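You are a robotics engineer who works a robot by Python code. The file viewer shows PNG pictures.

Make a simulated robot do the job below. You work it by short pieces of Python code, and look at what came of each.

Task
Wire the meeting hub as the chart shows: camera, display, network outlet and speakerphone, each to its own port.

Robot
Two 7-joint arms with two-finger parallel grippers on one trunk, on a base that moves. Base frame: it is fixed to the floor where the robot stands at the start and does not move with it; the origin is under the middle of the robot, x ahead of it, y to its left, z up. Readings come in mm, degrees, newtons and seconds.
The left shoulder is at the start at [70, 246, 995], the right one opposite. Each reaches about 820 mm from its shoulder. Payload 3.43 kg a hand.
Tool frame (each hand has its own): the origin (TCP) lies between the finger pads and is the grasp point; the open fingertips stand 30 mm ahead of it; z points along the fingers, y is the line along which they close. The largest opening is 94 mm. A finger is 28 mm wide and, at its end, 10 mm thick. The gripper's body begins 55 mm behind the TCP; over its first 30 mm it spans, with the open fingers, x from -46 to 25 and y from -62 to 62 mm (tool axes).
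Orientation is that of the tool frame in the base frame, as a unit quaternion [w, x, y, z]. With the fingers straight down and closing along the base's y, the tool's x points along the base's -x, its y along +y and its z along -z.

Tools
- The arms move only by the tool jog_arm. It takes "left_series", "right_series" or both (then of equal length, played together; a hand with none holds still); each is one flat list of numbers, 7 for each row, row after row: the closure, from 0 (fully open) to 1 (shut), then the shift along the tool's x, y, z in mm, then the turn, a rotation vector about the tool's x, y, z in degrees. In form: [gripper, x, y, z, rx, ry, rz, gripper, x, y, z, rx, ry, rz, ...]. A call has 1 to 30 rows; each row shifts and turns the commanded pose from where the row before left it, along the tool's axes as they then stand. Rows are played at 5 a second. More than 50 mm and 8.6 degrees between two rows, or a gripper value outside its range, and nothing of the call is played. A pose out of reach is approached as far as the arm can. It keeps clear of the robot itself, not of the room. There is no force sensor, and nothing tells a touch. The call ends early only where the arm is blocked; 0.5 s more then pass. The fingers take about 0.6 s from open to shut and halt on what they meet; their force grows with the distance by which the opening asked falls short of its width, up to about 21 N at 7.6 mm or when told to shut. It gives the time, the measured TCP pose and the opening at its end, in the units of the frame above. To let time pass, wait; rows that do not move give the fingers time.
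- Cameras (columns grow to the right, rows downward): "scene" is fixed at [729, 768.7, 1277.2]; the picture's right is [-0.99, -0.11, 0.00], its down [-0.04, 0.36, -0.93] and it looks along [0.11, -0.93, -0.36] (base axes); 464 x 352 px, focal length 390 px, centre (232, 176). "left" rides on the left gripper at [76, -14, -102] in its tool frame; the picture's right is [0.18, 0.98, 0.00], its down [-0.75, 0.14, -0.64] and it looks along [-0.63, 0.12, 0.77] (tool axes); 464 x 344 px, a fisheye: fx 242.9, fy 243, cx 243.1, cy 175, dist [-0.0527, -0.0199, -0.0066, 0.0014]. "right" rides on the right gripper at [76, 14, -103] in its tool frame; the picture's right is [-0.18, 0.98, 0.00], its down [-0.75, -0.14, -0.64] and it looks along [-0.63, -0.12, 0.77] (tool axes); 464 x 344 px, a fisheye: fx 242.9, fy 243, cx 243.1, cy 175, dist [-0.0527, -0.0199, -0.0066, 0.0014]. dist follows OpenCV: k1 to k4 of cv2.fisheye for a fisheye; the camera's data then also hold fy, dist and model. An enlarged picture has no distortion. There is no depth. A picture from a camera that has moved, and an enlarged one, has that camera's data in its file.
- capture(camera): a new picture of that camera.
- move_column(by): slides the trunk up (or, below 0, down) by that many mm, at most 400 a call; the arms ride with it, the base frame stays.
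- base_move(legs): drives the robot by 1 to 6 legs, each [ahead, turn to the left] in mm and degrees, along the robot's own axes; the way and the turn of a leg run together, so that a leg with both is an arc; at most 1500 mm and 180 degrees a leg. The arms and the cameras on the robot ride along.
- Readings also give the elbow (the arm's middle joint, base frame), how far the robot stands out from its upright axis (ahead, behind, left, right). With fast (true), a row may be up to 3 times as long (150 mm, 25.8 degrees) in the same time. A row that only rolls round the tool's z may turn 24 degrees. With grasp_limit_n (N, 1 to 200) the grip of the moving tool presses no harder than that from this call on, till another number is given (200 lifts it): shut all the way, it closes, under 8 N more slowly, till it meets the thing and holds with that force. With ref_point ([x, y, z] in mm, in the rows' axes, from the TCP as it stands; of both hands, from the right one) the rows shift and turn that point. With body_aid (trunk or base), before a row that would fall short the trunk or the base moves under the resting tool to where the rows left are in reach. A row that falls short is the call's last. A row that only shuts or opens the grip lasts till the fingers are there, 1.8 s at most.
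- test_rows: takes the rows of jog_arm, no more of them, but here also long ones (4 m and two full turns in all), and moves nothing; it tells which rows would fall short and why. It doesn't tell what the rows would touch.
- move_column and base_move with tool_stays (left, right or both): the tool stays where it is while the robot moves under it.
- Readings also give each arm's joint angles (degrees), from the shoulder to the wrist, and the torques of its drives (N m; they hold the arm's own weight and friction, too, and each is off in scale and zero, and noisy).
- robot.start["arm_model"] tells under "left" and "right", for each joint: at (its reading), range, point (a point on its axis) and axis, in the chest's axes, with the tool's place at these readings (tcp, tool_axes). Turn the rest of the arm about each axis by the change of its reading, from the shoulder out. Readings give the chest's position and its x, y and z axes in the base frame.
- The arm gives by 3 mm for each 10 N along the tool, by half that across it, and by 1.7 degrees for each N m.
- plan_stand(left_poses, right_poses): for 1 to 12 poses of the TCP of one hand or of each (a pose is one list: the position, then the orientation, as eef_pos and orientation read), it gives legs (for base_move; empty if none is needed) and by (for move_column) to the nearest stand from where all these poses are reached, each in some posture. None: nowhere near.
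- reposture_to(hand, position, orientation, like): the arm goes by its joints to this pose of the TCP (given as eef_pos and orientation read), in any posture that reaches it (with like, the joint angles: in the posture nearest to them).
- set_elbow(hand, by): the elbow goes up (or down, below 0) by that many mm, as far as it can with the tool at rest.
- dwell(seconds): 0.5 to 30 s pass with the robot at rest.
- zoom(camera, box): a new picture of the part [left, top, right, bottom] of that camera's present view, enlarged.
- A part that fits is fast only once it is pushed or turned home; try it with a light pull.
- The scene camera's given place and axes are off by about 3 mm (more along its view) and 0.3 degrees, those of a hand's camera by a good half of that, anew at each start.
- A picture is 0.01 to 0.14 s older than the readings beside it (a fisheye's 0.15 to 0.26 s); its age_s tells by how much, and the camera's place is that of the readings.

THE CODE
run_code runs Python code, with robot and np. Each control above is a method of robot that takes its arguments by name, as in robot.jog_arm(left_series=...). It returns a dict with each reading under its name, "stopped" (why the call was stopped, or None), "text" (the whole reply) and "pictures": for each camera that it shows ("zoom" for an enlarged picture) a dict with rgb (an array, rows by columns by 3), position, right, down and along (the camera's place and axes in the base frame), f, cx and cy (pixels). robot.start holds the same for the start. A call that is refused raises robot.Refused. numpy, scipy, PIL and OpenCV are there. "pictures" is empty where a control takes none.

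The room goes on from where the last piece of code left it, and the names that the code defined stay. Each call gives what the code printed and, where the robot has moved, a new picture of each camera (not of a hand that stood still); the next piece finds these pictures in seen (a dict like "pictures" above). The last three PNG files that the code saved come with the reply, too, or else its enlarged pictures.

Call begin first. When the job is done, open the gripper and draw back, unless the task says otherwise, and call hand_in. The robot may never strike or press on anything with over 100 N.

Request:
begin()

```text
The code runs in /workdir/runs/start0.
t: 0.0
left_eef_pos: [500.5, 146.3, 1061.3]
left_orientation: [0.0, 0.0, 1.0, 0.0]
left_width: 93.9
left_joint angles: [162.0, 6.0, 22.8, 82.3, 18.6, -100.2, 52.7]
left_joint torques: [13.06, 1.56, 0.51, -7.31, 0.0, 0.03, -0.03]
left_elbow: [186.0, 263.2, 1261.6]
right_eef_pos: [372.6, -201.2, 1120.1]
right_orientation: [0.002, 0.0, 1.0, 0.001]
right_width: 94.2
right_joint angles: [169.6, 40.7, 48.4, 102.2, 9.7, -126.1, 89.3]
right_joint torques: [6.42, -4.44, 4.42, -5.89, 0.0, -0.02, 0.1]
right_elbow: [131.6, -418.7, 1220.7]
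trunk travel left (down, up): [-575.0, 265.0]
robot x, y, heading: [-0.5, 0.6, 0.3]
stands out: [560.0, 272.0, 330.0, 498.0]
chest position: [0.2, -0.4, 993.9]
chest axes: [[1.0, 0.0, -0.0001], [0.0, 1.0, 0.0001], [0.0001, -0.0001, 1.0]]
at 0 s; pictures: scene, right, left
```

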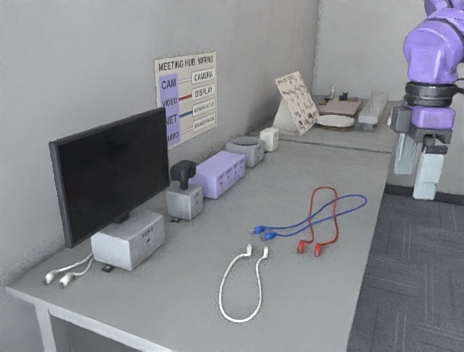

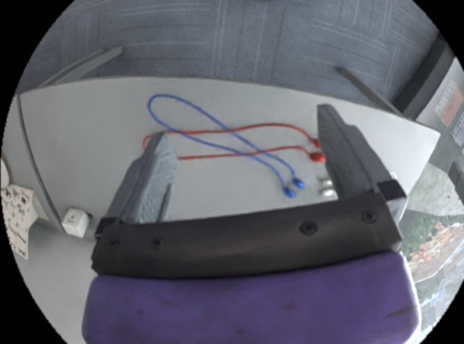

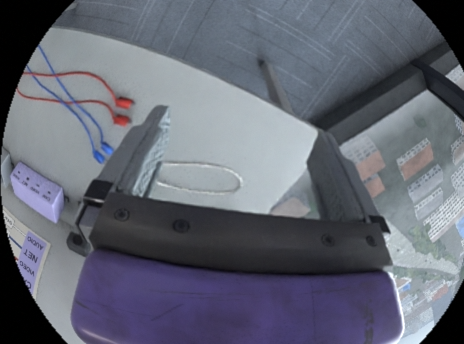

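```python
import pprint
for k,v in robot.start.items():
    if k=='pictures':
        for c,p in v.items():
            print(c,{a:b for a,b in p.items() if a!='rgb'})
    elif k!='text': print(k,v)
from PIL import Image
def Z(cam,box,name):
    r=robot.zoom(camera=cam,box=box)
    p=r['pictures']['zoom']
    Image.fromarray(p['rgb']).save(name+'.png')
    return p
z1=Z('scene',[140,45,260,150],'z1')
z2=Z('scene',[150,110,290,230],'z2')
z3=Z('scene',[30,190,190,310],'z3')
print(z1['rgb'].shape,{a:b for a,b in z1.items() if a!='rgb'})
```

```text
stopped None
t 0.0
left_eef_pos [500.5, 146.3, 1061.3]
left_orientation [0.0, 0.0, 1.0, 0.0]
left_width 93.9
left_joint angles [162.0, 6.0, 22.8, 82.3, 18.6, -100.2, 52.7]
left_joint torques [13.06, 1.56, 0.51, -7.31, 0.0, 0.03, -0.03]
left_elbow [186.0, 263.2, 1261.6]
right_eef_pos [372.6, -201.2, 1120.1]
right_orientation [0.002, 0.0, 1.0, 0.001]
right_width 94.2
right_joint angles [169.6, 40.7, 48.4, 102.2, 9.7, -126.1, 89.3]
right_joint torques [6.42, -4.44, 4.42, -5.89, 0.0, -0.02, 0.1]
right_elbow [131.6, -418.7, 1220.7]
trunk travel left (down, up) [-575.0, 265.0]
robot x, y, heading [-0.5, 0.6, 0.3]
stands out [560.0, 272.0, 330.0, 498.0]
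chest position [0.2, -0.4, 993.9]
chest axes [[1.0, 0.0, -0.0001], [0.0, 1.0, 0.0001], [0.0001, -0.0001, 1.0]]
scene {'position': array([ 729. ,  768.7, 1277.2]), 'right': array([-0.9934, -0.1149,  0.    ]), 'down': array([-0.0418,  0.3616, -0.9314]), 'along': array([ 0.107 , -0.9252, -0.364 ]), 'f': 390.4, 'cx': 232.0, 'cy': 176.0, 'age_s': 0.037}
right {'position': array([ 297.9, -187.1, 1222.9]), 'right': array([1.825e-01, 9.832e-01, 1.000e-04]), 'down': array([ 0.7529, -0.1399,  0.6431]), 'along': array([ 0.6323, -0.1173, -0.7658]), 'f': 242.9, 'cx': 243.1, 'cy': 175.0, 'fy': 243.0, 'dist': array([-0.0527, -0.0199, -0.0066,  0.0014]), 'model': 'fisheye', 'age_s': 0.236}
left {'position': array([ 423. ,  130.6, 1164.7]), 'right': array([-1.847e-01,  9.828e-01, -8.000e-04]), 'down': array([0.7537, 0.1421, 0.6416]), 'along': array([ 0.6307,  0.1179, -0.7671]), 'f': 242.9, 'cx': 243.1, 'cy': 175.0, 'fy': 243.0, 'dist': array([-0.0527, -0.0199, -0.0066,  0.0014]), 'model': 'fisheye', 'age_s': 0.191}
arm_model {'left': {'at': [162.0, 5.95, 22.84, 82.31, 18.62, -100.17, 52.67], 'range': [[-66.0, 170.0], [-23.0, 147.0], [-147.0, 147.0], [2.0, 144.0], [-164.0, 164.0], [-164.0, 164.0], [-172.0, 172.0]], 'point': [[69.9, 177.1, 0.1], [69.9, 246.3, 0.1], [96.6, 255.4, 82.2], [185.2, 264.9, 266.7], [289.4, 230.1, 282.9], [499.1, 146.2, 256.1], [499.1, 146.2, 201.1]], 'axis': [[0.0, -1.0, 0.0001], [-0.9511, 0.0, 0.3088], [-0.3072, -0.1038, -0.946], [0.3396, 0.9166, -0.2108], [-0.9221, 0.3686, 0.1175], [-0.6886, -0.5251, 0.5], [-0.0003, 0.0001, 1.0]], 'slides': [False, False, False, False, False, False, False], 'tcp': [499.2, 146.2, 66.1], 'tool_axes': [[-1.0, -0.0001, -0.0003], [-0.0001, 1.0, -0.0001], [0.0003, -0.0001, -1.0]]}, 'right': {'at': [169.6, 40.65, 48.39, 102.22, 9.69,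 -126.1, 89.3], 'range': [[-66.0, 170.0], [-23.0, 147.0], [-147.0, 147.0], [2.0, 144.0], [-164.0, 164.0], [-164.0, 164.0], [-172.0, 172.0]], 'point': [[69.9, -177.0, 0.1], [69.9, -246.2, 0.1], [81.8, -302.8, 64.9], [131.5, -418.0, 226.8], [214.5, -359.2, 271.4], [372.6, -201.7, 315.3], [372.7, -201.7, 260.3]], 'axis': [[0.0, -1.0, 0.0001], [0.9836, 0.0, -0.1804], [0.1369, -0.6514, 0.7463], [-0.6574, 0.5038, 0.5603], [0.6952, 0.6924, 0.1931], [0.8665, -0.0085, -0.4991], [0.0013, 0.0008, -1.0]], 'slides': [False, False, False, False, False, False, False], 'tcp': [372.9, -201.6, 125.3], 'tool_axes': [[-1.0, -0.0019, -0.0013], [-0.0019, 1.0, 0.0008], [0.0013, 0.0008, -1.0]]}}
(352, 464, 3) {'position': array([ 729. ,  768.7, 1277.2]), 'right': array([-0.9934, -0.1149,  0.    ]), 'down': array([-0.0418,  0.3616, -0.9314]), 'along': array([ 0.107 , -0.9252, -0.364 ]), 'f': 1308.8, 'cx': 339.3, 'cy': 439.2, 'age_s': 0.037}
at 0 s; pictures: z1.png, z2.png, z3.png
```

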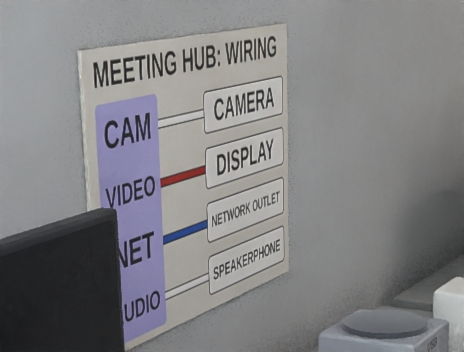

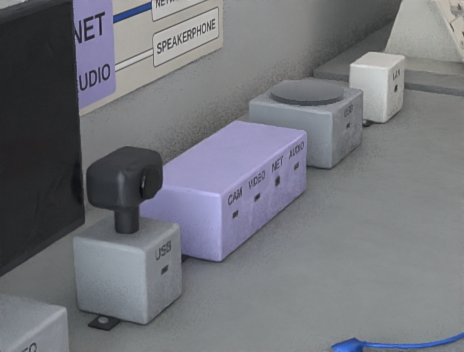

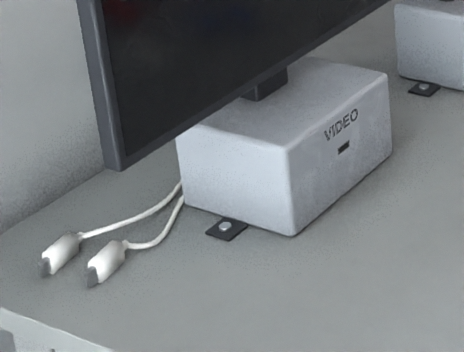

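```python
z1=Z('scene',[200,220,340,330],'z1')
z2=Z('scene',[240,170,380,276],'z2')
z3=Z('scene',[30,240,130,316],'z3')
```

```text
at 0 s; pictures: z1.png, z2.png, z3.png
```

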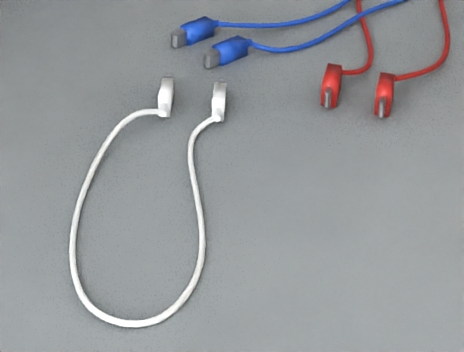

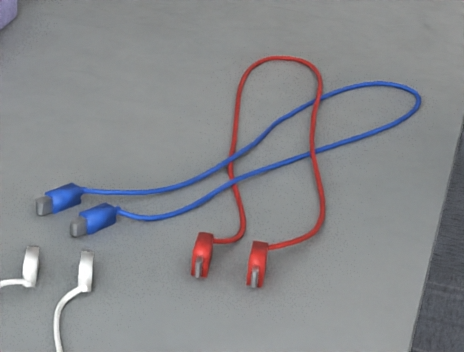

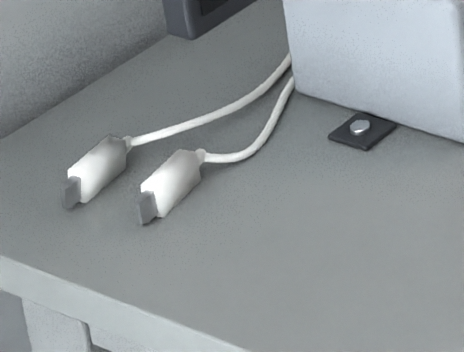

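```python
import cv2
from scipy.spatial.transform import Rotation as Rot
np.set_printoptions(precision=2,suppress=True,linewidth=160)
def ray(p,u,v):
    x=(u-p['cx'])/p['f']; y=(v-p['cy'])/p.get('fy',p['f'])
    if p.get('model')=='fisheye':
        k=p['dist']; td=np.hypot(x,y); th=td
        for i in range(20):
            f=th*(1+k[0]*th**2+k[1]*th**4+k[2]*th**6+k[3]*th**8)-td
            df=1+3*k[0]*th**2+5*k[1]*th**4+7*k[2]*th**6+9*k[3]*th**8
            th-=f/df
        s=np.sin(th)/max(td,1e-9)
        d=np.array([x*s,y*s,np.cos(th)])
    else: d=np.array([x,y,1.])
    d=d[0]*np.array(p['right'])+d[1]*np.array(p['down'])+d[2]*np.array(p['along'])
    return np.array(p['position'],float),d/np.linalg.norm(d)
def proj(p,X):
    X=np.array(X,float)-p['position']
    c=np.array([X@p['right'],X@p['down'],X@p['along']])
    if p.get('model')=='fisheye':
        k=p['dist']; r=np.hypot(c[0],c[1]); th=np.arctan2(r,c[2])
        td=th*(1+k[0]*th**2+k[1]*th**4+k[2]*th**6+k[3]*th**8)
        return np.array([p['cx']+p['f']*td*c[0]/r,p['cy']+p['fy']*td*c[1]/r])
    return np.array([p['cx']+p['f']*c[0]/c[2],p['cy']+p.get('fy',p['f'])*c[1]/c[2]])
def onplane(p,u,v,val,ax=2):
    o,d=ray(p,u,v); return o+d*(val-o[ax])/d[ax]
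def tri(*obs):
    A=np.zeros((3,3));b=np.zeros(3);rs=[]
    for p,u,v in obs:
        o,d=ray(p,u,v);M=np.eye(3)-np.outer(d,d);A+=M;b+=M@o;rs.append((o,M))
    X=np.linalg.solve(A,b)
    return X,np.array([np.linalg.norm(M@(X-o)) for o,M in rs])
S0=robot.start['pictures']['scene'];L0=robot.start['pictures']['left'];R0=robot.start['pictures']['right']
print(tri((S0,259,230),(L0,98,156),(R0,289,192)))
print(tri((S0,270,236),(L0,108,149),(R0,299,184)))
print(tri((S0,318,250),(L0,125,103)))
print(tri((S0,302,246),(L0,121,120),(R0,317,157)))
za=Z('left',[0,120,130,250],'z1')
zb=Z('left',[60,70,180,180],'z2')
zc=Z('right',[250,120,370,220],'z3')
print({a:b for a,b in za.items() if a!='rgb'})
```

```text
(array([ 759.9 , -150.77,  763.67]), array([2.98, 3.43, 3.41]))
(array([ 732.87, -119.85,  765.14]), array([0.4 , 0.44, 0.41]))
(array([615.73, -64.19, 766.54]), array([0.24, 0.24]))
(array([652.53, -73.79, 768.59]), array([1.43, 0.82, 2.16]))
{'position': array([ 423. ,  130.6, 1164.7]), 'right': array([-0.18,  0.98, -0.  ]), 'down': array([0.75, 0.14, 0.64]), 'along': array([ 0.63,  0.12, -0.77]), 'f': 108.2, 'cx': 231.8, 'cy': 231.8, 'age_s': 0.191}
at 0 s; pictures: z1.png, z2.png, z3.png
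```

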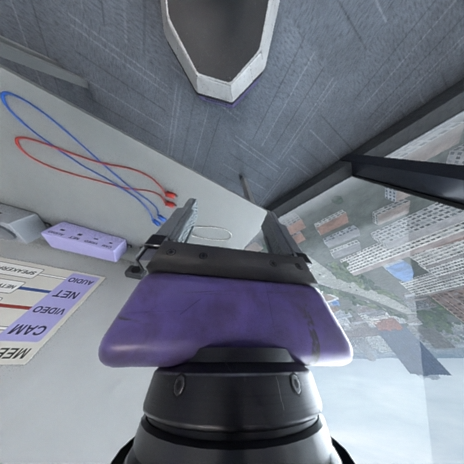

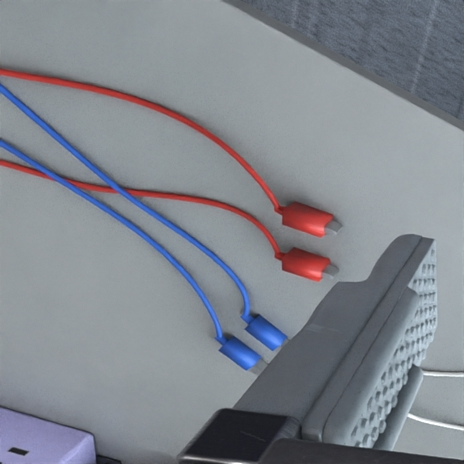

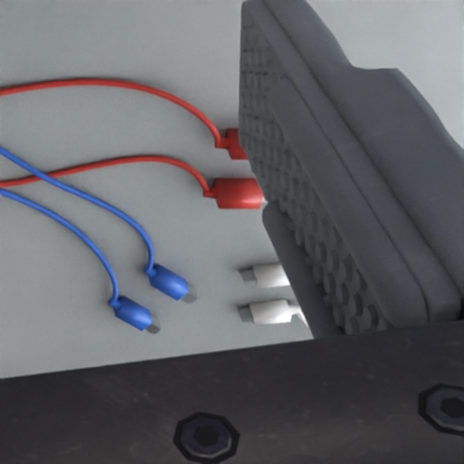

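```python
for n,(u,v) in dict(tblFL=(5,286),tblR1=(348,351),tblR2=(392,153),monB1=(130,270),monB2=(165,241),monB3=(93,260),camB1=(188,220),camB2=(203,211),camB3=(167,214),hub1=(215,199),hub2=(244,174),spk1=(253,167),spk2=(264,158),lan1=(272,152),lan2=(278,148),w1=(249,249),w2=(266,252),wloop=(237,321),w3=(50,277),w4=(66,280),w5=(93,256),blueloop=(366,200),redloop=(325,188)).items():
    print(n,onplane(S0,u,v,755))
z1=Z('scene',[190,140,270,205],'z1')
z2=Z('scene',[225,115,300,172],'z2')
z3=Z('scene',[110,195,200,275],'z3')
```

```text
tblFL [1289.88  138.07  755.  ]
tblR1 [590.75 235.98 755.  ]
tblR2 [ 226.16 -909.75  755.  ]
monB1 [1045.45   51.34  755.  ]
monB2 [1001.16  -81.67  755.  ]
monB3 [1146.93   22.52  755.  ]
camB1 [ 967.57 -201.71  755.  ]
camB2 [ 935.6  -263.15  755.  ]
camB3 [1037.19 -231.54  755.  ]
hub1 [ 913.25 -351.93  755.  ]
hub2 [ 840.47 -584.06  755.  ]
spk1 [ 812.13 -663.94  755.  ]
spk2 [ 773.73 -778.58  755.  ]
lan1 [ 742.26 -864.25  755.  ]
lan2 [ 716.61 -926.3   755.  ]
w1 [783.27 -68.31 755.  ]
w2 [740.82 -59.45 755.  ]
wloop [786.93 185.87 755.  ]
w3 [1211.78   97.06  755.  ]
w4 [1171.13  103.27  755.  ]
w5 [1154.52    6.2   755.  ]
blueloop [ 435.78 -399.53  755.  ]
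redloop [ 554.86 -483.44  755.  ]
at 0 s; pictures: z1.png, z2.png, z3.png
```

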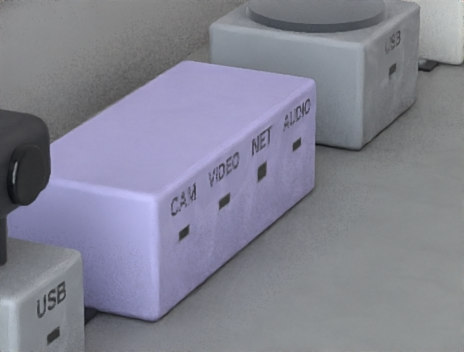

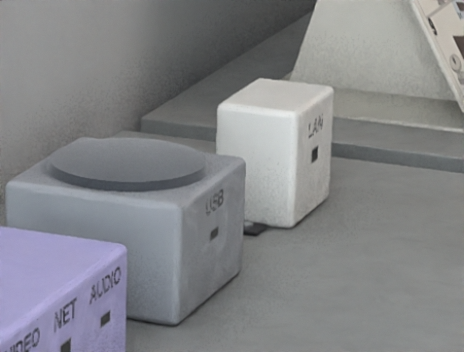

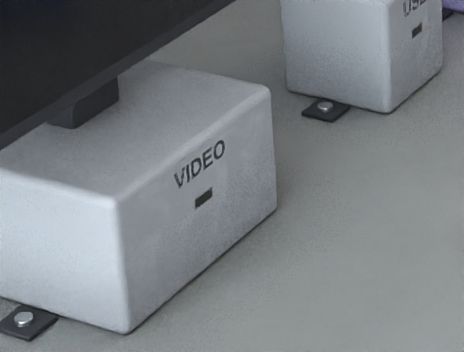

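```python
za=Z('right',[0,0,464,344],'z1')
zb=Z('left',[150,0,330,100],'z2')
zc=Z('scene',[270,50,464,200],'z3')
for p in (za,zb): print({a:b for a,b in p.items() if a!='rgb'},p['rgb'].shape)
print([m for m in dir(robot) if not m.startswith('_')])
```

```text
{'position': array([ 297.9, -187.1, 1222.9]), 'right': array([0.18, 0.98, 0.  ]), 'down': array([ 0.75, -0.14,  0.64]), 'along': array([ 0.63, -0.12, -0.77]), 'f': 108.2, 'cx': 231.8, 'cy': 231.8, 'age_s': 0.236} (464, 464, 3)
{'position': array([ 423. ,  130.6, 1164.7]), 'right': array([-0.18,  0.98, -0.  ]), 'down': array([0.75, 0.14, 0.64]), 'along': array([ 0.63,  0.12, -0.77]), 'f': 442.2, 'cx': 241.6, 'cy': 529.7, 'age_s': 0.191} (464, 464, 3)
['Refused', 'start']
at 0 s; pictures: z1.png, z2.png, z3.png
```

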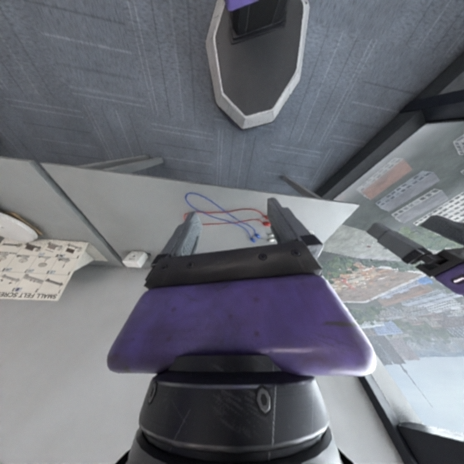

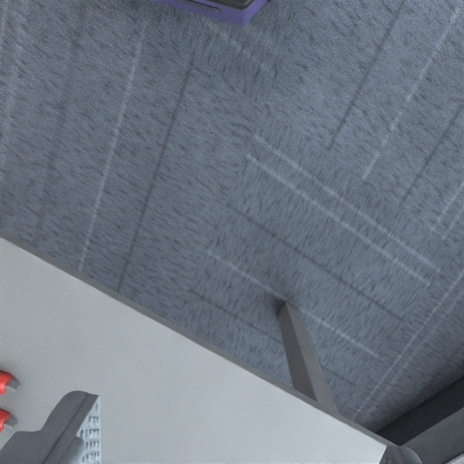

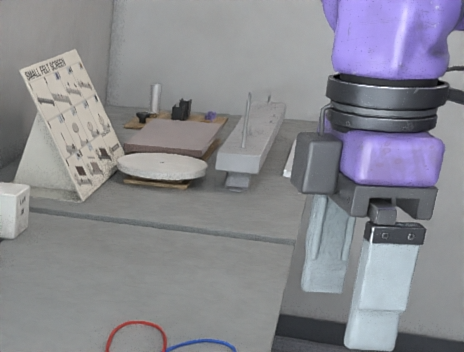

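```python
for z in (0,200,400,700): print(z,onplane(za,245,128,z),onplane(za,207,45,z),onplane(za,302,77,z),onplane(za,255,38,z))
print('leg',onplane(zb,285,303,0),onplane(za,160,160,0),onplane(za,283,177,0))
print('edge',onplane(zb,0,238,755),onplane(zb,385,440,755),onplane(za,35,162,755),onplane(za,358,206,755))
print('window',onplane(zb,355,437,0),onplane(zb,464,365,0),onplane(za,320,192,0),onplane(za,405,112,0))
r=robot.base_move(legs=[[0,-17.9]])
print(r['text'])
```

```text
0 [238.01 -66.06   0.  ] [-164.49 -253.02    0.  ] [ 61.09 335.74   0.  ] [-133.9    32.33    0.  ]
200 [247.8  -85.86 200.  ] [ -88.86 -242.24  200.  ] [ 99.82 250.23 200.  ] [-63.28  -3.56 200.  ]
400 [ 257.6  -105.65  400.  ] [ -13.24 -231.46  400.  ] [138.55 164.72 400.  ] [  7.34 -39.44 400.  ]
700 [ 272.29 -135.35  700.  ] [ 100.19 -215.29  700.  ] [196.64  36.46 700.  ] [113.27 -93.27 700.  ]
leg [663.33 280.96   0.  ] [ 309.78 -881.19    0.  ] [675.86 282.14   0.  ]
edge [503.72 -45.96 755.  ] [613.77 316.75 755.  ] [ 224.46 -906.42  755.  ] [636.79 354.01 755.  ]
window [972.33 569.9    0.  ] [720.5  777.79   0.  ] [912.99 710.45   0.  ] [ 373.06 1146.5     0.  ]
t: 2.0
left_eef_pos: [519.2, -19.2, 1060.6]
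left_orientation: [0.0, 0.16, 0.987, 0.0]
left_width: 93.9
left_joint angles: [162.1, 5.9, 22.8, 82.4, 18.6, -100.1, 52.6]
left_joint torques: [12.81, 2.23, 0.67, -7.4, 0.09, 0.04, 0.0]
left_elbow: [258.3, 193.1, 1263.1]
right_eef_pos: [291.3, -309.8, 1119.5]
right_orientation: [0.0, 0.159, 0.987, 0.0]
right_width: 94.2
right_joint angles: [169.6, 40.7, 48.3, 102.3, 9.7, -126.1, 89.3]
right_joint torques: [6.15, -5.19, 4.41, -6.04, -0.02, -0.02, 0.05]
right_elbow: [-7.0, -438.0, 1217.9]
trunk travel left (down, up): [-575.0, 265.0]
robot x, y, heading: [-0.5, -2.1, -18.3]
stands out: [559.0, 272.0, 331.0, 498.0]
chest position: [0.3, -0.2, 993.9]
chest axes: [[0.9488, -0.3159, -0.0002], [0.3159, 0.9488, -0.0002], [0.0002, 0.0001, 1.0]]
at 2 s; pictures: scene, right, left
```

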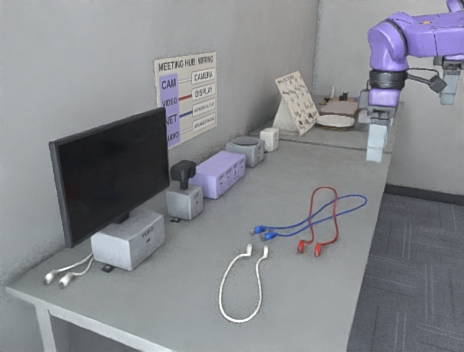

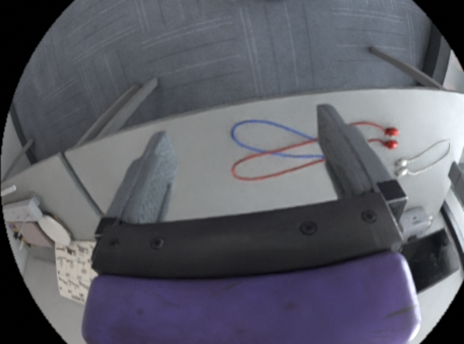

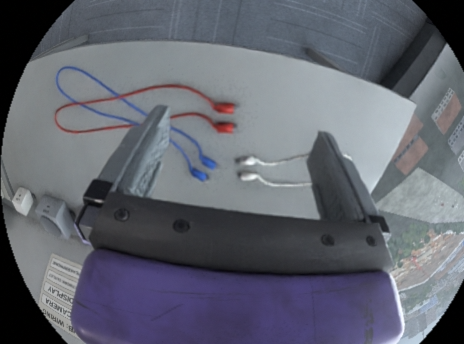

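```python
RT=Rot.from_euler('z',-17.65,degrees=True).as_matrix()   # table frame -> base
def toT(p):
    q=dict(p)
    for k in ('position','right','down','along'): q[k]=RT.T@np.array(p[k],float)
    return q
def q2R(q): return Rot.from_quat([q[1],q[2],q[3],q[0]]).as_matrix()
def R2q(R):
    q=Rot.from_matrix(R).as_quat(); return [float(q[3]),float(q[0]),float(q[1]),float(q[2])]
last={}
def upd(r):
    last.update({k:v for k,v in r.items() if k not in('pictures',)})
    if r.get('stopped'): print('STOPPED:',r['stopped'])
    return r
upd(r)
def pose(h): return RT.T@np.array(last[h+'_eef_pos'],float), RT.T@q2R(last[h+'_orientation'])
cmd={}; grip={'left':0.,'right':0.}
def sync(h=None):
    for k in ([h] if h else ['left','right']): cmd[k]=pose(k)
sync()
def Rz(a): return Rot.from_euler('z',a,degrees=True).as_matrix()
def Ry(a): return Rot.from_euler('y',a,degrees=True).as_matrix()
def Rx(a): return Rot.from_euler('x',a,degrees=True).as_matrix()
RD=np.diag([-1.,1,-1])
def ori(yaw=0,tilt=0,roll=0): # yaw about vertical; tilt>0: fingers point forward; camera behind
    return Rz(yaw)@Rx(roll)@Ry(-tilt)@RD
def mkrows(h,wps,step=40,rstep=7,g=None):
    p,R=cmd[h]; rows=[]; poses=[]
    g=grip[h] if g is None else g
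    for wp in wps:
        P,Q=wp[0],wp[1]
        P=p if P is None else np.array(P,float); Q=R if Q is None else Q
        rv=Rot.from_matrix(R.T@Q).as_rotvec()
        n=int(max(1,np.ceil(np.linalg.norm(P-p)/step),np.ceil(np.degrees(np.linalg.norm(rv))/rstep)))
        dp=(P-p)/n
        for i in range(n):
            rows.append([g,*(R.T@dp),*np.degrees(rv/n)])
            p=p+dp; R=R@Rot.from_rotvec(rv/n).as_matrix(); poses.append((p,R))
    return rows,poses
def fl(rows): return [float(x) for r_ in rows for x in r_]
def show(h):
    p,R=pose(h); e=Rot.from_matrix(cmd[h][1].T@R).as_rotvec(degrees=True)
    print(h,'pos',p,'err',p-cmd[h][0],'rerr',e,'w',last[h+'_width'],'J',last[h+'_joint angles'],'t',last['t'])
def path(h,wps,step=40,rstep=7,quiet=False,**kw):
    rows,poses=mkrows(h,wps,step,rstep)
    for i in range(0,len(rows),30):
        r=upd(robot.jog_arm(**{h+'_series':fl(rows[i:i+30])},**kw))
        cmd[h]=poses[min(i+29,len(rows)-1)]
        if r['stopped']:
            show(h); sync(h); return False
    if not quiet: show(h)
    return True
def mv(h,P=None,Q=None,**kw): return path(h,[(P,Q)],**kw)
def rel(h,d,**kw): return mv(h,cmd[h][0]+np.array(d,float),**kw)
def test(h,wps):
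    p,R=cmd[h]; rows=[]
    for P,Q in wps:
        P=p if P is None else np.array(P,float); Q=R if Q is None else Q
        rows.append([grip[h],*(R.T@(P-p)),*Rot.from_matrix(R.T@Q).as_rotvec(degrees=True)]); p,R=P,Q
    r=robot.test_rows(**{h+'_series':fl(rows)}); print(r['text']); return r
def setg(h,g,n=1,**kw):
    grip[h]=g
    r=upd(robot.jog_arm(**{h+'_series':[float(g),0,0,0,0,0,0]*n},**kw)); print(h,'width',last[h+'_width']); return r
def gw(w): return 1-w/94.
def Z(cam,box,name=None):
    r=robot.zoom(camera=cam,box=[int(round(x)) for x in box])
    p=toT(r['pictures']['zoom'])
    if name: Image.fromarray(p['rgb']).save(name+'.png')
    return p
def C(cam,name=None):
    p=toT(robot.capture(camera=cam)['pictures'][cam])
    if name: Image.fromarray(p['rgb']).save(name+'.png')
    return p
def ZP(cam,X,half,name=None):
    p=C(cam); u,v=proj(p,X); H,W=p['rgb'].shape[:2]
    u=np.clip(u,half,W-half); v=np.clip(v,half,H-half)
    return Z(cam,[u-half,v-half,u+half,v+half],name)
S=toT(S0)
def base(legs,**kw):
    r=upd(robot.base_move(legs=legs,**kw)); sync(); print('base',RT.T@np.array(last['chest position']),last['robot x, y, heading']); return r
base([[200,0.6]])
show('left');show('right')
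test('left',[([700,130,900],ori(0,0))])
```

```text
base [197.68  -3.21 994.8 ] [181.2, -61.9, -18.0]
left pos [ 697.44  143.1  1059.4 ] err [0. 0. 0.] rerr [0. 0. 0.] w 93.9 J [162.0, 5.9, 22.8, 82.4, 18.6, -100.0, 52.6] t 4.4
right pos [ 569.4  -204.48 1119.4 ] err [0. 0. 0.] rerr [0. 0. 0.] w 94.2 J [169.6, 40.7, 48.3, 102.3, 9.7, -126.1, 89.3] t 4.4
every row is in reach
at 4 s; pictures: scene, right, left
```

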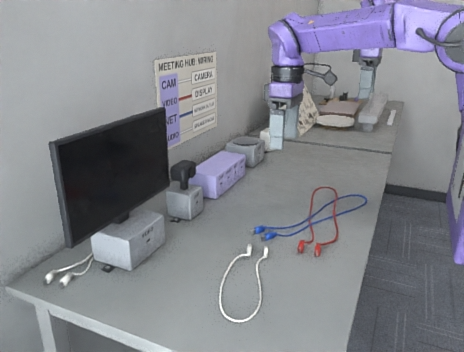

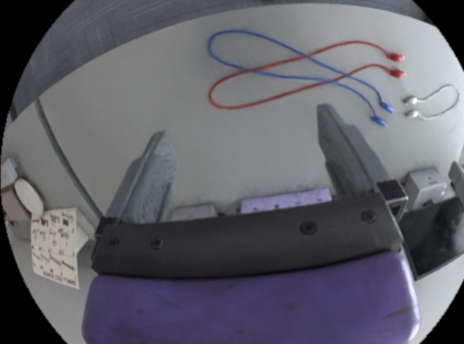

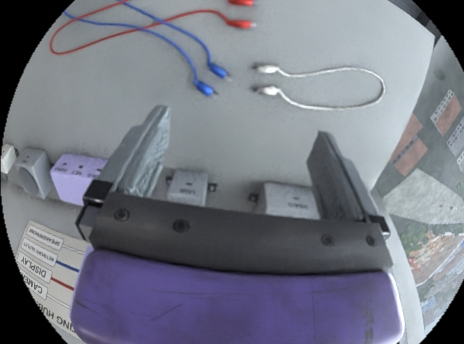

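```python
mv('left',[720,135,870],ori(0,0))
pw=ZP('left',[745,170,765],45,'z1')
pb=ZP('left',[752,97,765],45,'z2')
pr=ZP('left',[625,126,765],45,'z3')
```

```text
left pos [717.79 137.19 868.4 ] err [-2.21  2.19 -1.6 ] rerr [0.02 0.11 0.18] w 93.9 J [147.1, 3.4, 19.6, 94.8, 1.8, -65.5, 42.0] t 6.0
at 6 s; pictures: scene, left, z1.png, z2.png, z3.png
```

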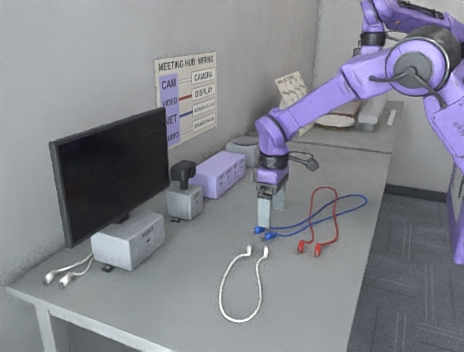

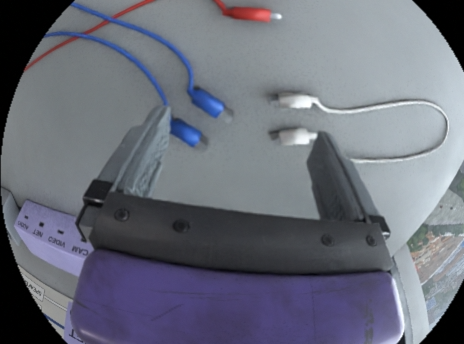

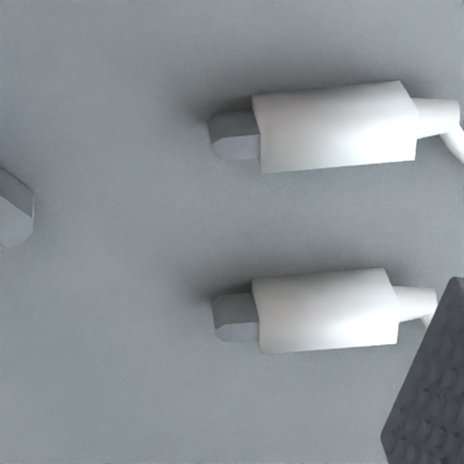

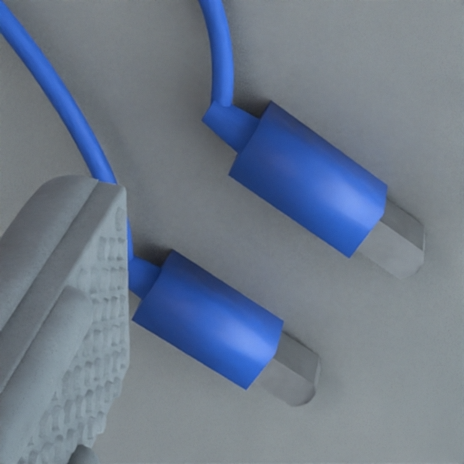

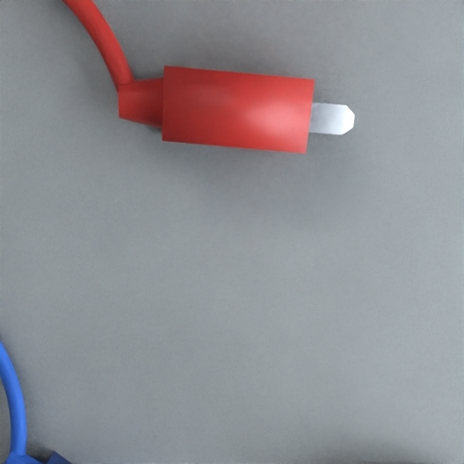

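```python
s1=Z('scene',[235,228,285,266],'z1')
s2=Z('scene',[285,228,335,266],'z2')
s3=Z('scene',[38,258,88,296],'z3')
for p in (pw,pb,pr,s1,s2,s3): print({a:b for a,b in p.items() if a!='rgb'})
for uv in [(164,66),(314,79),(307,153),(162,140),(355,120),(119,100)]: print(onplane(pr,*uv,775))
```

```text
{'position': array([643.28, 123.35, 971.  ]), 'right': array([-0.18,  0.98,  0.  ]), 'down': array([0.76, 0.14, 0.64]), 'along': array([ 0.63,  0.11, -0.77]), 'f': 1120.3, 'cx': 82.0, 'cy': 491.5, 'age_s': 0.193}
{'position': array([643.28, 123.35, 971.  ]), 'right': array([-0.18,  0.98,  0.  ]), 'down': array([0.76, 0.14, 0.64]), 'along': array([ 0.63,  0.11, -0.77]), 'f': 1073.0, 'cx': 470.1, 'cy': 512.5, 'age_s': 0.193}
{'position': array([643.28, 123.35, 971.  ]), 'right': array([-0.18,  0.98,  0.  ]), 'down': array([0.76, 0.14, 0.64]), 'along': array([ 0.63,  0.11, -0.77]), 'f': 789.9, 'cx': 200.8, 'cy': 754.2, 'age_s': 0.193}
{'position': array([ 461.61,  953.55, 1277.2 ]), 'right': array([-0.91, -0.41,  0.  ]), 'down': array([-0.15,  0.33, -0.93]), 'along': array([ 0.38, -0.85, -0.36]), 'f': 3616.3, 'cx': -27.4, 'cy': -481.7, 'age_s': 0.04}
{'position': array([ 461.61,  953.55, 1277.2 ]), 'right': array([-0.91, -0.41,  0.  ]), 'down': array([-0.15,  0.33, -0.93]), 'along': array([ 0.38, -0.85, -0.36]), 'f': 3616.3, 'cx': -490.5, 'cy': -481.7, 'age_s': 0.04}
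{'position': array([ 461.61,  953.55, 1277.2 ]), 'right': array([-0.91, -0.41,  0.  ]), 'down': array([-0.15,  0.33, -0.93]), 'along': array([ 0.38, -0.85, -0.36]), 'f': 3616.3, 'cx': 1797.5, 'cy': -759.6, 'age_s': 0.04}
[640.2  115.79 775.  ]
[636.99 143.91 775.  ]
[647.99 145.53 775.  ]
[651.09 117.04 775.  ]
[641.41 153.33 775.  ]
[646.58 108.06 775.  ]
at 6 s; pictures: z1.png, z2.png, z3.png
```

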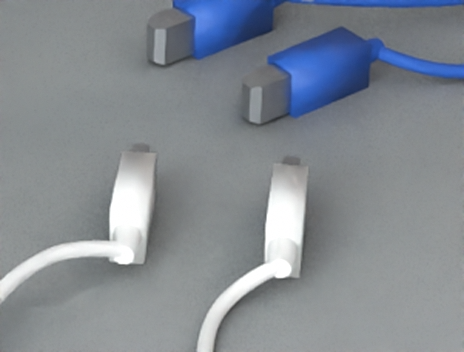

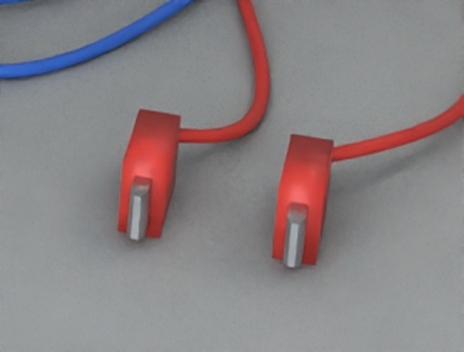

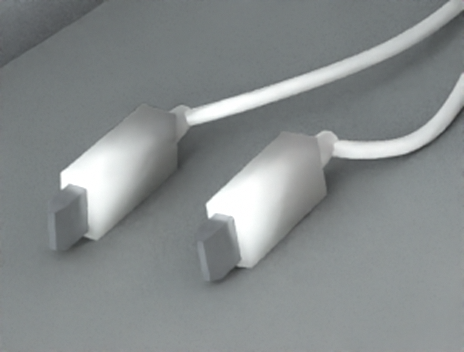

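```python
mv('left',[880,70,850],ori(0,30))
pc=ZP('left',[977,67,800],40,'z1')
pcc=C('left')
```

```text
left pos [878.84  70.69 851.2 ] err [-1.16  0.69  1.2 ] rerr [-0.01  0.33  0.09] w 93.9 J [131.1, -13.0, 13.2, 69.8, -9.7, -38.5, 41.9] t 7.6
at 8 s; pictures: scene, left, z1.png
```

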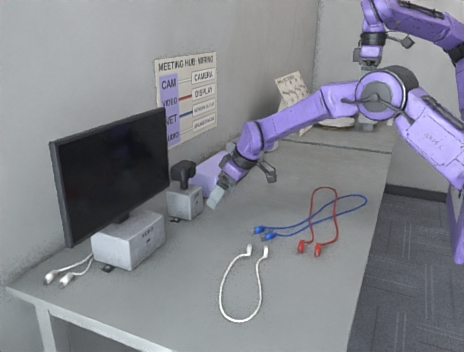

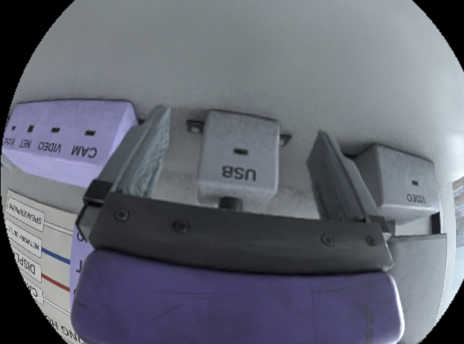

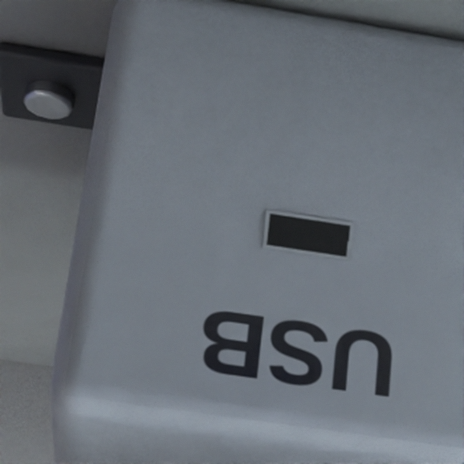

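```python
sc=Z('scene',[160,180,210,218],'z1')
sx=Z('scene',[295,190,355,236],'z2')
for a in (1020,1040,1060):
    print(a,[onplane(S,u,v,a,0) for u,v in [(69,247),(53,142),(165,107),(170,186)]])
print([onplane(S,u,v,755) for u,v in [(130,270),(165,241),(93,260)]], onplane(S,130,240,980,0))
mv('left',[860,70,880],ori(25,30))
pv=C('left')
```

```text
1020 [array([1020.  ,  485.16,  872.53]), array([1020.  ,  480.1 , 1083.04]), array([1020.  ,  126.53, 1080.28]), array([1020.  ,  126.33,  863.46])]
1040 [array([1040.  ,  468.38,  858.03]), array([1040.  ,  463.15, 1076.09]), array([1040.  ,   96.91, 1073.23]), array([1040.  ,   96.7 ,  848.64])]
1060 [array([1060.  ,  451.61,  843.54]), array([1060.  ,  446.19, 1069.14]), array([1060.  ,   67.28, 1066.18]), array([1060.  ,   67.07,  833.83])]
[array([980.67, 365.9 , 755.  ]), array([978.79, 225.73, 755.  ]), array([1086.11,  369.21,  755.  ])] [980.   355.79 827.95]
left pos [859.57  69.91 880.7 ] err [-0.43 -0.09  0.7 ] rerr [0.18 0.03 0.42] w 93.9 J [130.1, -7.2, 28.8, 68.0, -34.7, -61.8, 91.2] t 9.7
at 10 s; pictures: scene, left, z1.png, z2.png
```

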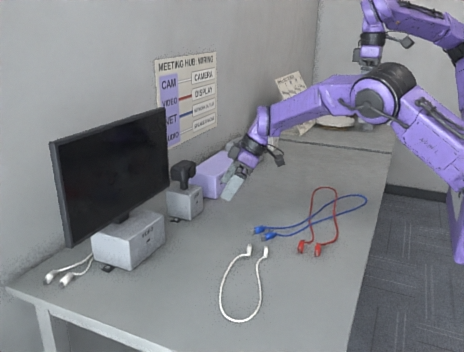

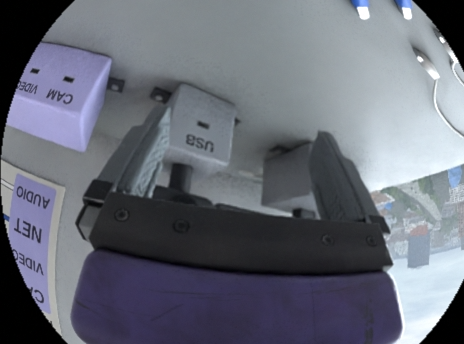

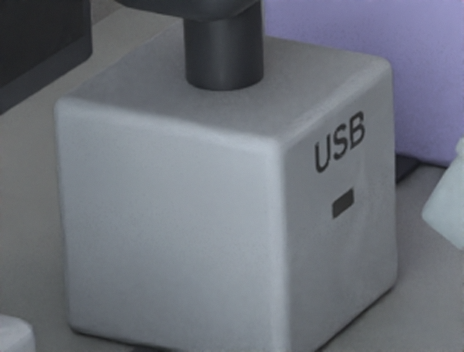

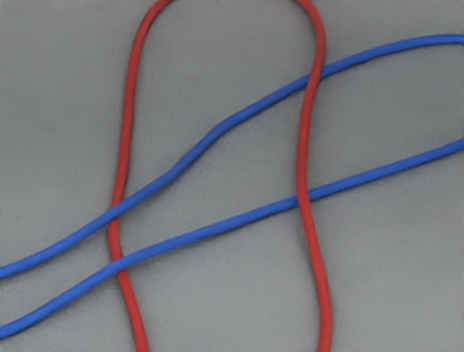

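```python
print('A top',tri((pw,261,173),(s1,274,163)))
print('B top',tri((pw,260,353),(s1,122,152)))
print('red top front',tri((pr,307,153),(s2,127,158)), tri((pr,162,140),(s2,139,109)),tri((pr,164,66),(s2,181,114)))
print('blue',tri((pb,350,259),(s1,268,56)),tri((pb,247,390),(s1,171,0)))
print('cam port',tri((pc,308,233),(sc,343,204)))
print('cam port3',tri((pc,308,233),(pv,203.5,125)),tri((pcc,240.5,151.5),(pv,203.5,125)))
for uv in [(252,96),(401,81),(251,279),(385,267)]: print([onplane(pw,*uv,z) for z in (752,755,758)])
for uv in [(261,173),(416,160),(260,353),(397,343)]: print([onplane(pw,*uv,z) for z in (768,771,774)])
```

```text
A top (array([725.32, 171.82, 773.88]), array([1.8, 1.8]))
B top (array([763.93, 182.77, 773.31]), array([1.89, 1.89]))
red top front (array([648.81, 145.1 , 780.57]), array([0.98, 0.98])) (array([652.41, 117.49, 779.32]), array([1.52, 1.52])) (array([641.56, 116.28, 779.9 ]), array([1.32, 1.32]))
blue (array([746.91, 117.24, 772.24]), array([1.64, 1.64])) (array([783.2 ,  98.  , 771.49]), array([1.91, 1.91]))
cam port (array([964.78,  77.83, 804.15]), array([0.87, 0.87]))
cam port3 (array([954.55,  76.97, 808.29]), array([0.05, 0.05])) (array([954.17,  76.74, 808.26]), array([0.31, 0.31]))
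[array([717.2, 170.7, 752. ]), array([716.19, 170.06, 755.  ]), array([715.18, 169.41, 758.  ])]
[array([709.18, 198.47, 752.  ]), array([708.28, 197.45, 755.  ]), array([707.38, 196.42, 758.  ])]
[array([756.32, 181.56, 752.  ]), array([754.77, 180.76, 755.  ]), array([753.22, 179.96, 758.  ])]
[array([748.27, 209.5 , 752.  ]), array([746.83, 208.32, 755.  ]), array([745.39, 207.14, 758.  ])]
[array([725.77, 172.98, 768.  ]), array([724.55, 172.24, 771.  ]), array([723.33, 171.51, 774.  ])]
[array([718.04, 201.11, 768.  ]), array([716.93, 199.96, 771.  ]), array([715.83, 198.81, 774.  ])]
[array([764.91, 184.06, 768.  ]), array([763.11, 183.16, 771.  ]), array([761.31, 182.26, 774.  ])]
[array([757.3 , 211.99, 768.  ]), array([755.61, 210.68, 771.  ]), array([753.93, 209.37, 774.  ])]
at 10 s; pictures: none, as the robot has not moved
```

```python
mv('left',[760,150,900],ori(-30,0))
base([[90,0.3]])
show('left');show('right')
for b in (-90,-270,-447,-632,0,100):
    print('R',b,end=' '); test('right',[([800,b*0.8,900],ori(0,15)),([950,b,830],ori(0,15))])
for b in (295,67,-90,-150):
    print('L',b,end=' '); test('left',[([800,b*0.8,900],ori(0,15)),([950,b,830],ori(0,15))])
```

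```text
left pos [758.69 149.16 902.5 ] err [-1.31 -0.84  2.5 ] rerr [-0.03 -0.36  0.4 ] w 93.9 J [131.2, 23.2, 45.5, 82.8, -22.2, -88.7, 34.5] t 12.0
base [284.48  -1.94 995.2 ] [271.6, -88.8, -17.7]
left pos [846.36 151.66 901.7 ] err [0. 0. 0.] rerr [0. 0. 0.] w 93.9 J [131.1, 22.9, 45.5, 82.4, -21.8, -89.1, 34.6] t 13.7
right pos [ 656.53 -204.88 1120.1 ] err [0. 0. 0.] rerr [0. 0. 0.] w 94.2 J [169.6, 40.7, 48.3, 102.3, 9.6, -126.0, 89.2] t 13.7
R -90 every row is in reach
R -270 every row is in reach
R -447 every row is in reach
R -632 right hand would fall short: row 2 (row 2: the arm is stretched; short by 43.0 mm and 0.0 degrees; no clear posture reaches the last pose from here; it does with the base 200.0 mm ahead and 0.0 to the left; it does with the tool turned by [-26.0, -14.0, -5.0] degrees about the base axes; with body_aid the robot looks for a place from which the rows are in reach)
R 0 every row is in reach
R 100 right hand would fall short: row 2 (row 2: the arm would meet the other arm; short by 142.0 mm and 0.0 degrees; no clear posture reaches the last pose from here; it does with the base 200.0 mm ahead and 0.0 to the left; it does with the tool turned by [13.0, -26.0, 6.0] degrees about the base axes; with body_aid the robot looks for a place from which the rows are in reach)
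L 295 every row is in reach
L 67 every row is in reach
L -90 left hand would fall short: row 2 (row 2: the arm would meet the robot's body; short by 29.0 mm and 0.0 degrees; no clear posture reaches the last pose from here; it does with the base 100.0 mm ahead and 0.0 to the left; it does with the tool turned by [-9.0, -29.0, 0.0] degrees about the base axes; with body_aid the robot looks for a place from which the rows are in reach)
L -150 left hand would fall short: row 2 (row 2: joint 2 at its end (1 is at the shoulder); short by 73.0 mm and 0.0 degrees; no clear posture reaches the last pose from here; it does with the base 200.0 mm ahead and 0.0 to the left; with body_aid the robot looks for a place from which the rows are in reach)
at 14 s; pictures: scene, right, left
```

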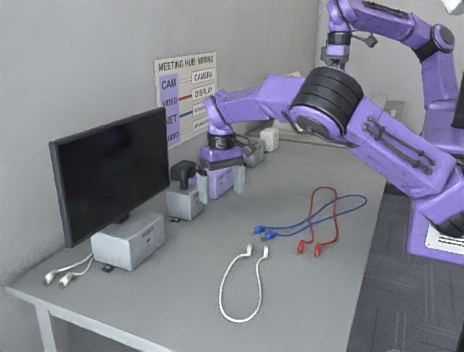

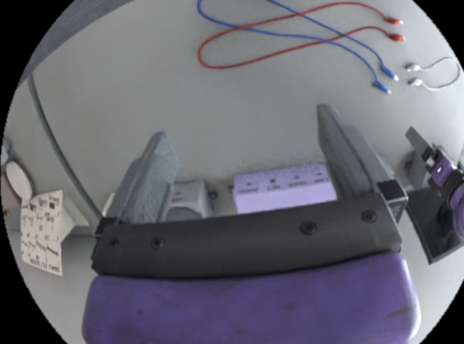

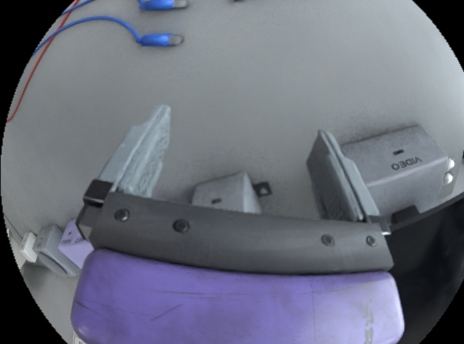

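```python
def rect(p,O,U,V,ru,rv,res=0.5,grid=10,name=None,pts=None):
    # orthographic view of plane O+u*U+v*V ; picture right=u, down=v
    O,U,V=[np.array(x,float) for x in (O,U,V)]
    us=np.arange(ru[0],ru[1],res); vs=np.arange(rv[0],rv[1],res)
    X=O+us[None,:,None]*U+vs[:,None,None]*V-p['position']
    c0,c1,c2=X@p['right'],X@p['down'],X@p['along']
    if p.get('model')=='fisheye':
        k=p['dist']; r=np.hypot(c0,c1); th=np.arctan2(r,c2)
        td=th*(1+k[0]*th**2+k[1]*th**4+k[2]*th**6+k[3]*th**8)
        mx=p['cx']+p['f']*td*c0/r; my=p['cy']+p['fy']*td*c1/r
    else:
        c2=np.maximum(c2,1e-3); mx=p['cx']+p['f']*c0/c2; my=p['cy']+p['f']*c1/c2
    im=cv2.remap(np.ascontiguousarray(p['rgb']),(mx-0.5).astype(np.float32),(my-0.5).astype(np.float32),cv2.INTER_CUBIC)
    if grid:
        ov=im.copy()
        for u in np.arange(np.ceil(ru[0]/grid)*grid,ru[1],grid):
            x=int(round((u-ru[0])/res)); cv2.line(ov,(x,0),(x,im.shape[0]),(255,255,0),1)
        for v in np.arange(np.ceil(rv[0]/grid)*grid,rv[1],grid):
            y=int(round((v-rv[0])/res)); cv2.line(ov,(0,y),(im.shape[1],y),(255,255,0),1)
        im=cv2.addWeighted(im,0.8,ov,0.2,0)
    if name: Image.fromarray(im).save(name+'.png')
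    return im
def top(p,z,ar,br,res=0.5,grid=10,name=None):
    # view from above: up=+a, left=+b
    im=rect(p,[0,0,z],[0,-1,0],[-1,0,0],(-br[1],-br[0]),(-ar[1],-ar[0]),res,grid)
    if grid:
        st=grid*(1 if grid/res>=36 else 2)
        for b in np.arange(np.ceil(br[0]/st)*st,br[1],st): cv2.putText(im,'%d'%b,(int((br[1]-b)/res)-10,10),0,0.35,(255,255,0),1,cv2.LINE_AA)
        for a in np.arange(np.ceil(ar[0]/st)*st,ar[1],st): cv2.putText(im,'%d'%a,(0,int((ar[1]-a)/res)+4),0,0.35,(255,255,0),1,cv2.LINE_AA)
    if name: Image.fromarray(im).save(name+'.png')
    return im
def mont(ims,name,cols=3):
    ims=[i['rgb'] if isinstance(i,dict) else i for i in ims]
    H=max(i.shape[0] for i in ims);W=max(i.shape[1] for i in ims)
    cols=min(cols,len(ims)); rows=(len(ims)+cols-1)//cols
    M=np.zeros((rows*H,cols*W,3),np.uint8)
    for k,i in enumerate(ims): M[(k//cols)*H:(k//cols)*H+i.shape[0],(k%cols)*W:(k%cols)*W+i.shape[1]]=i
    Image.fromarray(M).save(name+'.png')
mv('left',[760,260,930],ori(-30,0))
V={}
mv('right',[860,-100,865],ori(0,25))
V['h1']=[ZP('right',[968,b,803],45) for b in (-110,-215)]
mv('right',[860,-250,865],ori(0,25))
V['h2']=[ZP('right',[968,b,803],45) for b in (-110,-215)]
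mont(V['h1']+V['h2'],'z1',2)
```

```text
left pos [759.25 259.52 931.3 ] err [-0.75 -0.48  1.3 ] rerr [-0.09 -0.21 -0.  ] w 93.9 J [150.8, 46.0, 35.8, 106.3, -26.0, -93.8, 35.2] t 15.0
right pos [863.87 -97.98 863.  ] err [ 3.87  2.02 -2.  ] rerr [0.28 0.19 0.19] w 94.2 J [124.4, 25.4, 55.0, 97.4, -65.4, -69.0, 86.9] t 17.4
right pos [ 861.86 -249.63  863.5 ] err [ 1.86  0.37 -1.5 ] rerr [0.05 0.12 0.24] w 94.2 J [128.6, 49.6, 49.3, 104.5, -69.4, -68.9, 70.4] t 18.7
at 19 s; pictures: scene, right, left, z1.png
```

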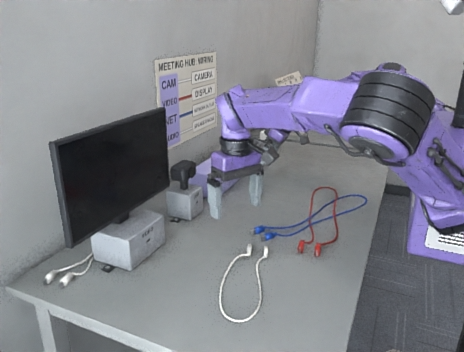

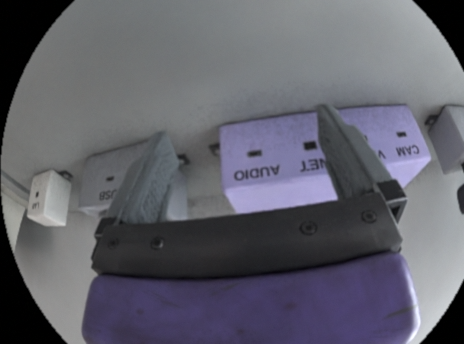

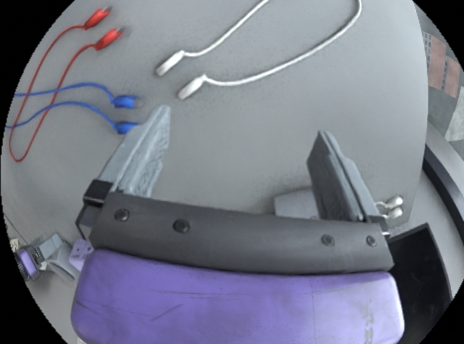

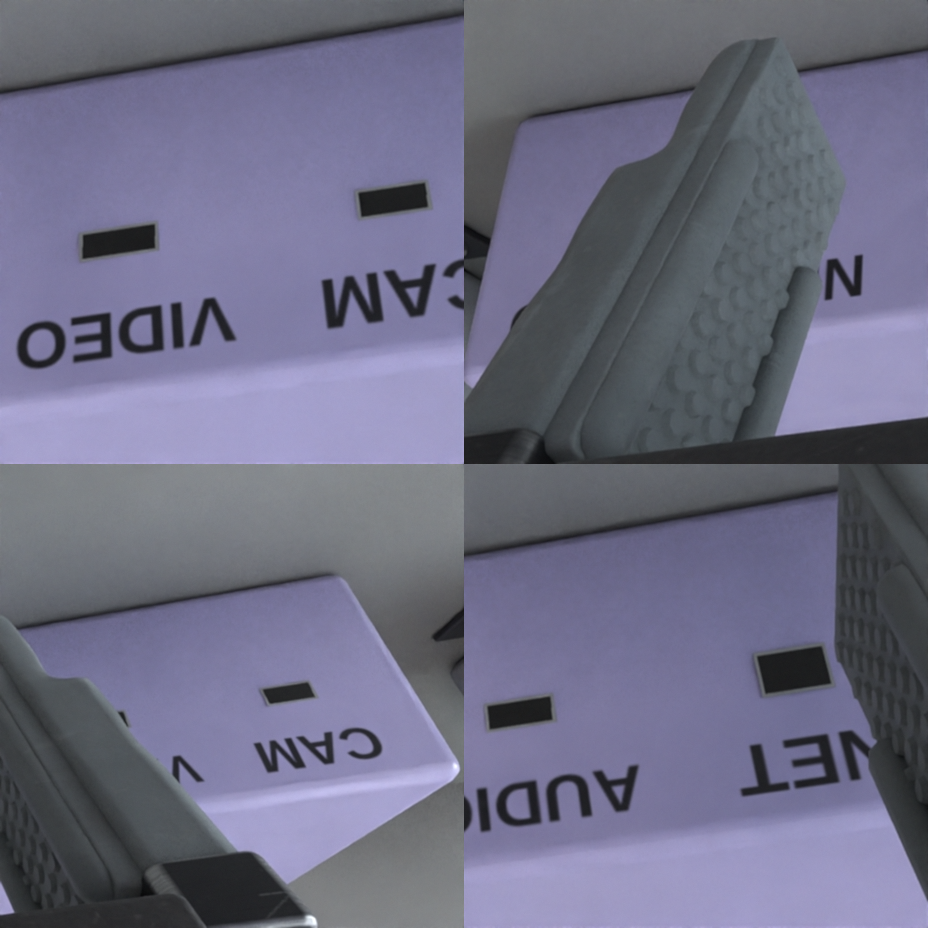

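```python
def blob(p,uv,rad=70,thr=None,amin=40):
    g=cv2.GaussianBlur(p['rgb'].astype(np.float32).mean(2),(0,0),0.8)
    u,v=int(uv[0]),int(uv[1]); H,W=g.shape
    x0,x1,y0,y1=max(0,u-rad),min(W,u+rad),max(0,v-rad),min(H,v+rad)
    s=g[y0:y1,x0:x1]
    t=thr or (np.percentile(s,0.5)+np.median(s))/2
    n,lab,st,ce=cv2.connectedComponentsWithStats((s<t).astype(np.uint8))
    best=None
    for i in range(1,n):
        if st[i,4]<amin: continue
        pts=np.argwhere(lab==i)[:,::-1].astype(np.float32)
        rc=cv2.minAreaRect(pts); fill=st[i,4]/((rc[1][0]+1)*(rc[1][1]+1))
        c=ce[i]+[x0+.5,y0+.5]; d=np.linalg.norm(c-uv)
        if fill>0.7 and (best is None or d<best[0]): best=(d,c,rc[1],fill)
    return None if best is None else best[1]
OB={k:[] for k in ['CAM','VIDEO','NET','AUDIO','spk','lan','cam','disp']}
def addob(k,p,uv,rad=60):
    c=blob(p,np.array(uv,float),rad)
    if c is not None: OB[k].append((p,*c))
    return c
print(addob('CAM',V['h1'][0],(393,199)),addob('VIDEO',V['h1'][0],(118,242)),addob('CAM',V['h2'][0],(288,229),40),addob('NET',V['h2'][1],(330,205),50),addob('AUDIO',V['h2'][1],(56,248)))
print(tri(*OB['CAM']))
mv('right',[850,-370,865],ori(0,25))
V['h3']=[ZP('right',[960,b,803],45) for b in (-220,-440,-620)]
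mv('right',[850,-500,865],ori(-10,25))
V['h4']=[ZP('right',[960,b,803],45) for b in (-240,-430,-620)]
mont(V['h3']+V['h4'],'z1',3)
```

```text
[393.3  199.91] [118.74 241.6 ] [288.71 229.12] [329.98 206.  ] [ 56.09 248.89]
(array([963.75, -76.76, 801.7 ]), array([0.73, 0.73]))
right pos [ 851.86 -370.24  863.6 ] err [ 1.86 -0.24 -1.4 ] rerr [0.16 0.1  0.22] w 94.2 J [131.3, 67.4, 47.7, 103.0, -69.3, -73.3, 53.8] t 20.0
right pos [ 854.92 -500.24  864.5 ] err [ 4.92 -0.24 -0.5 ] rerr [-0.1   0.03 -0.12] w 94.2 J [133.9, 74.1, 44.3, 90.1, -67.6, -75.3, 44.6] t 21.3
at 21 s; pictures: scene, right, z1.png
```

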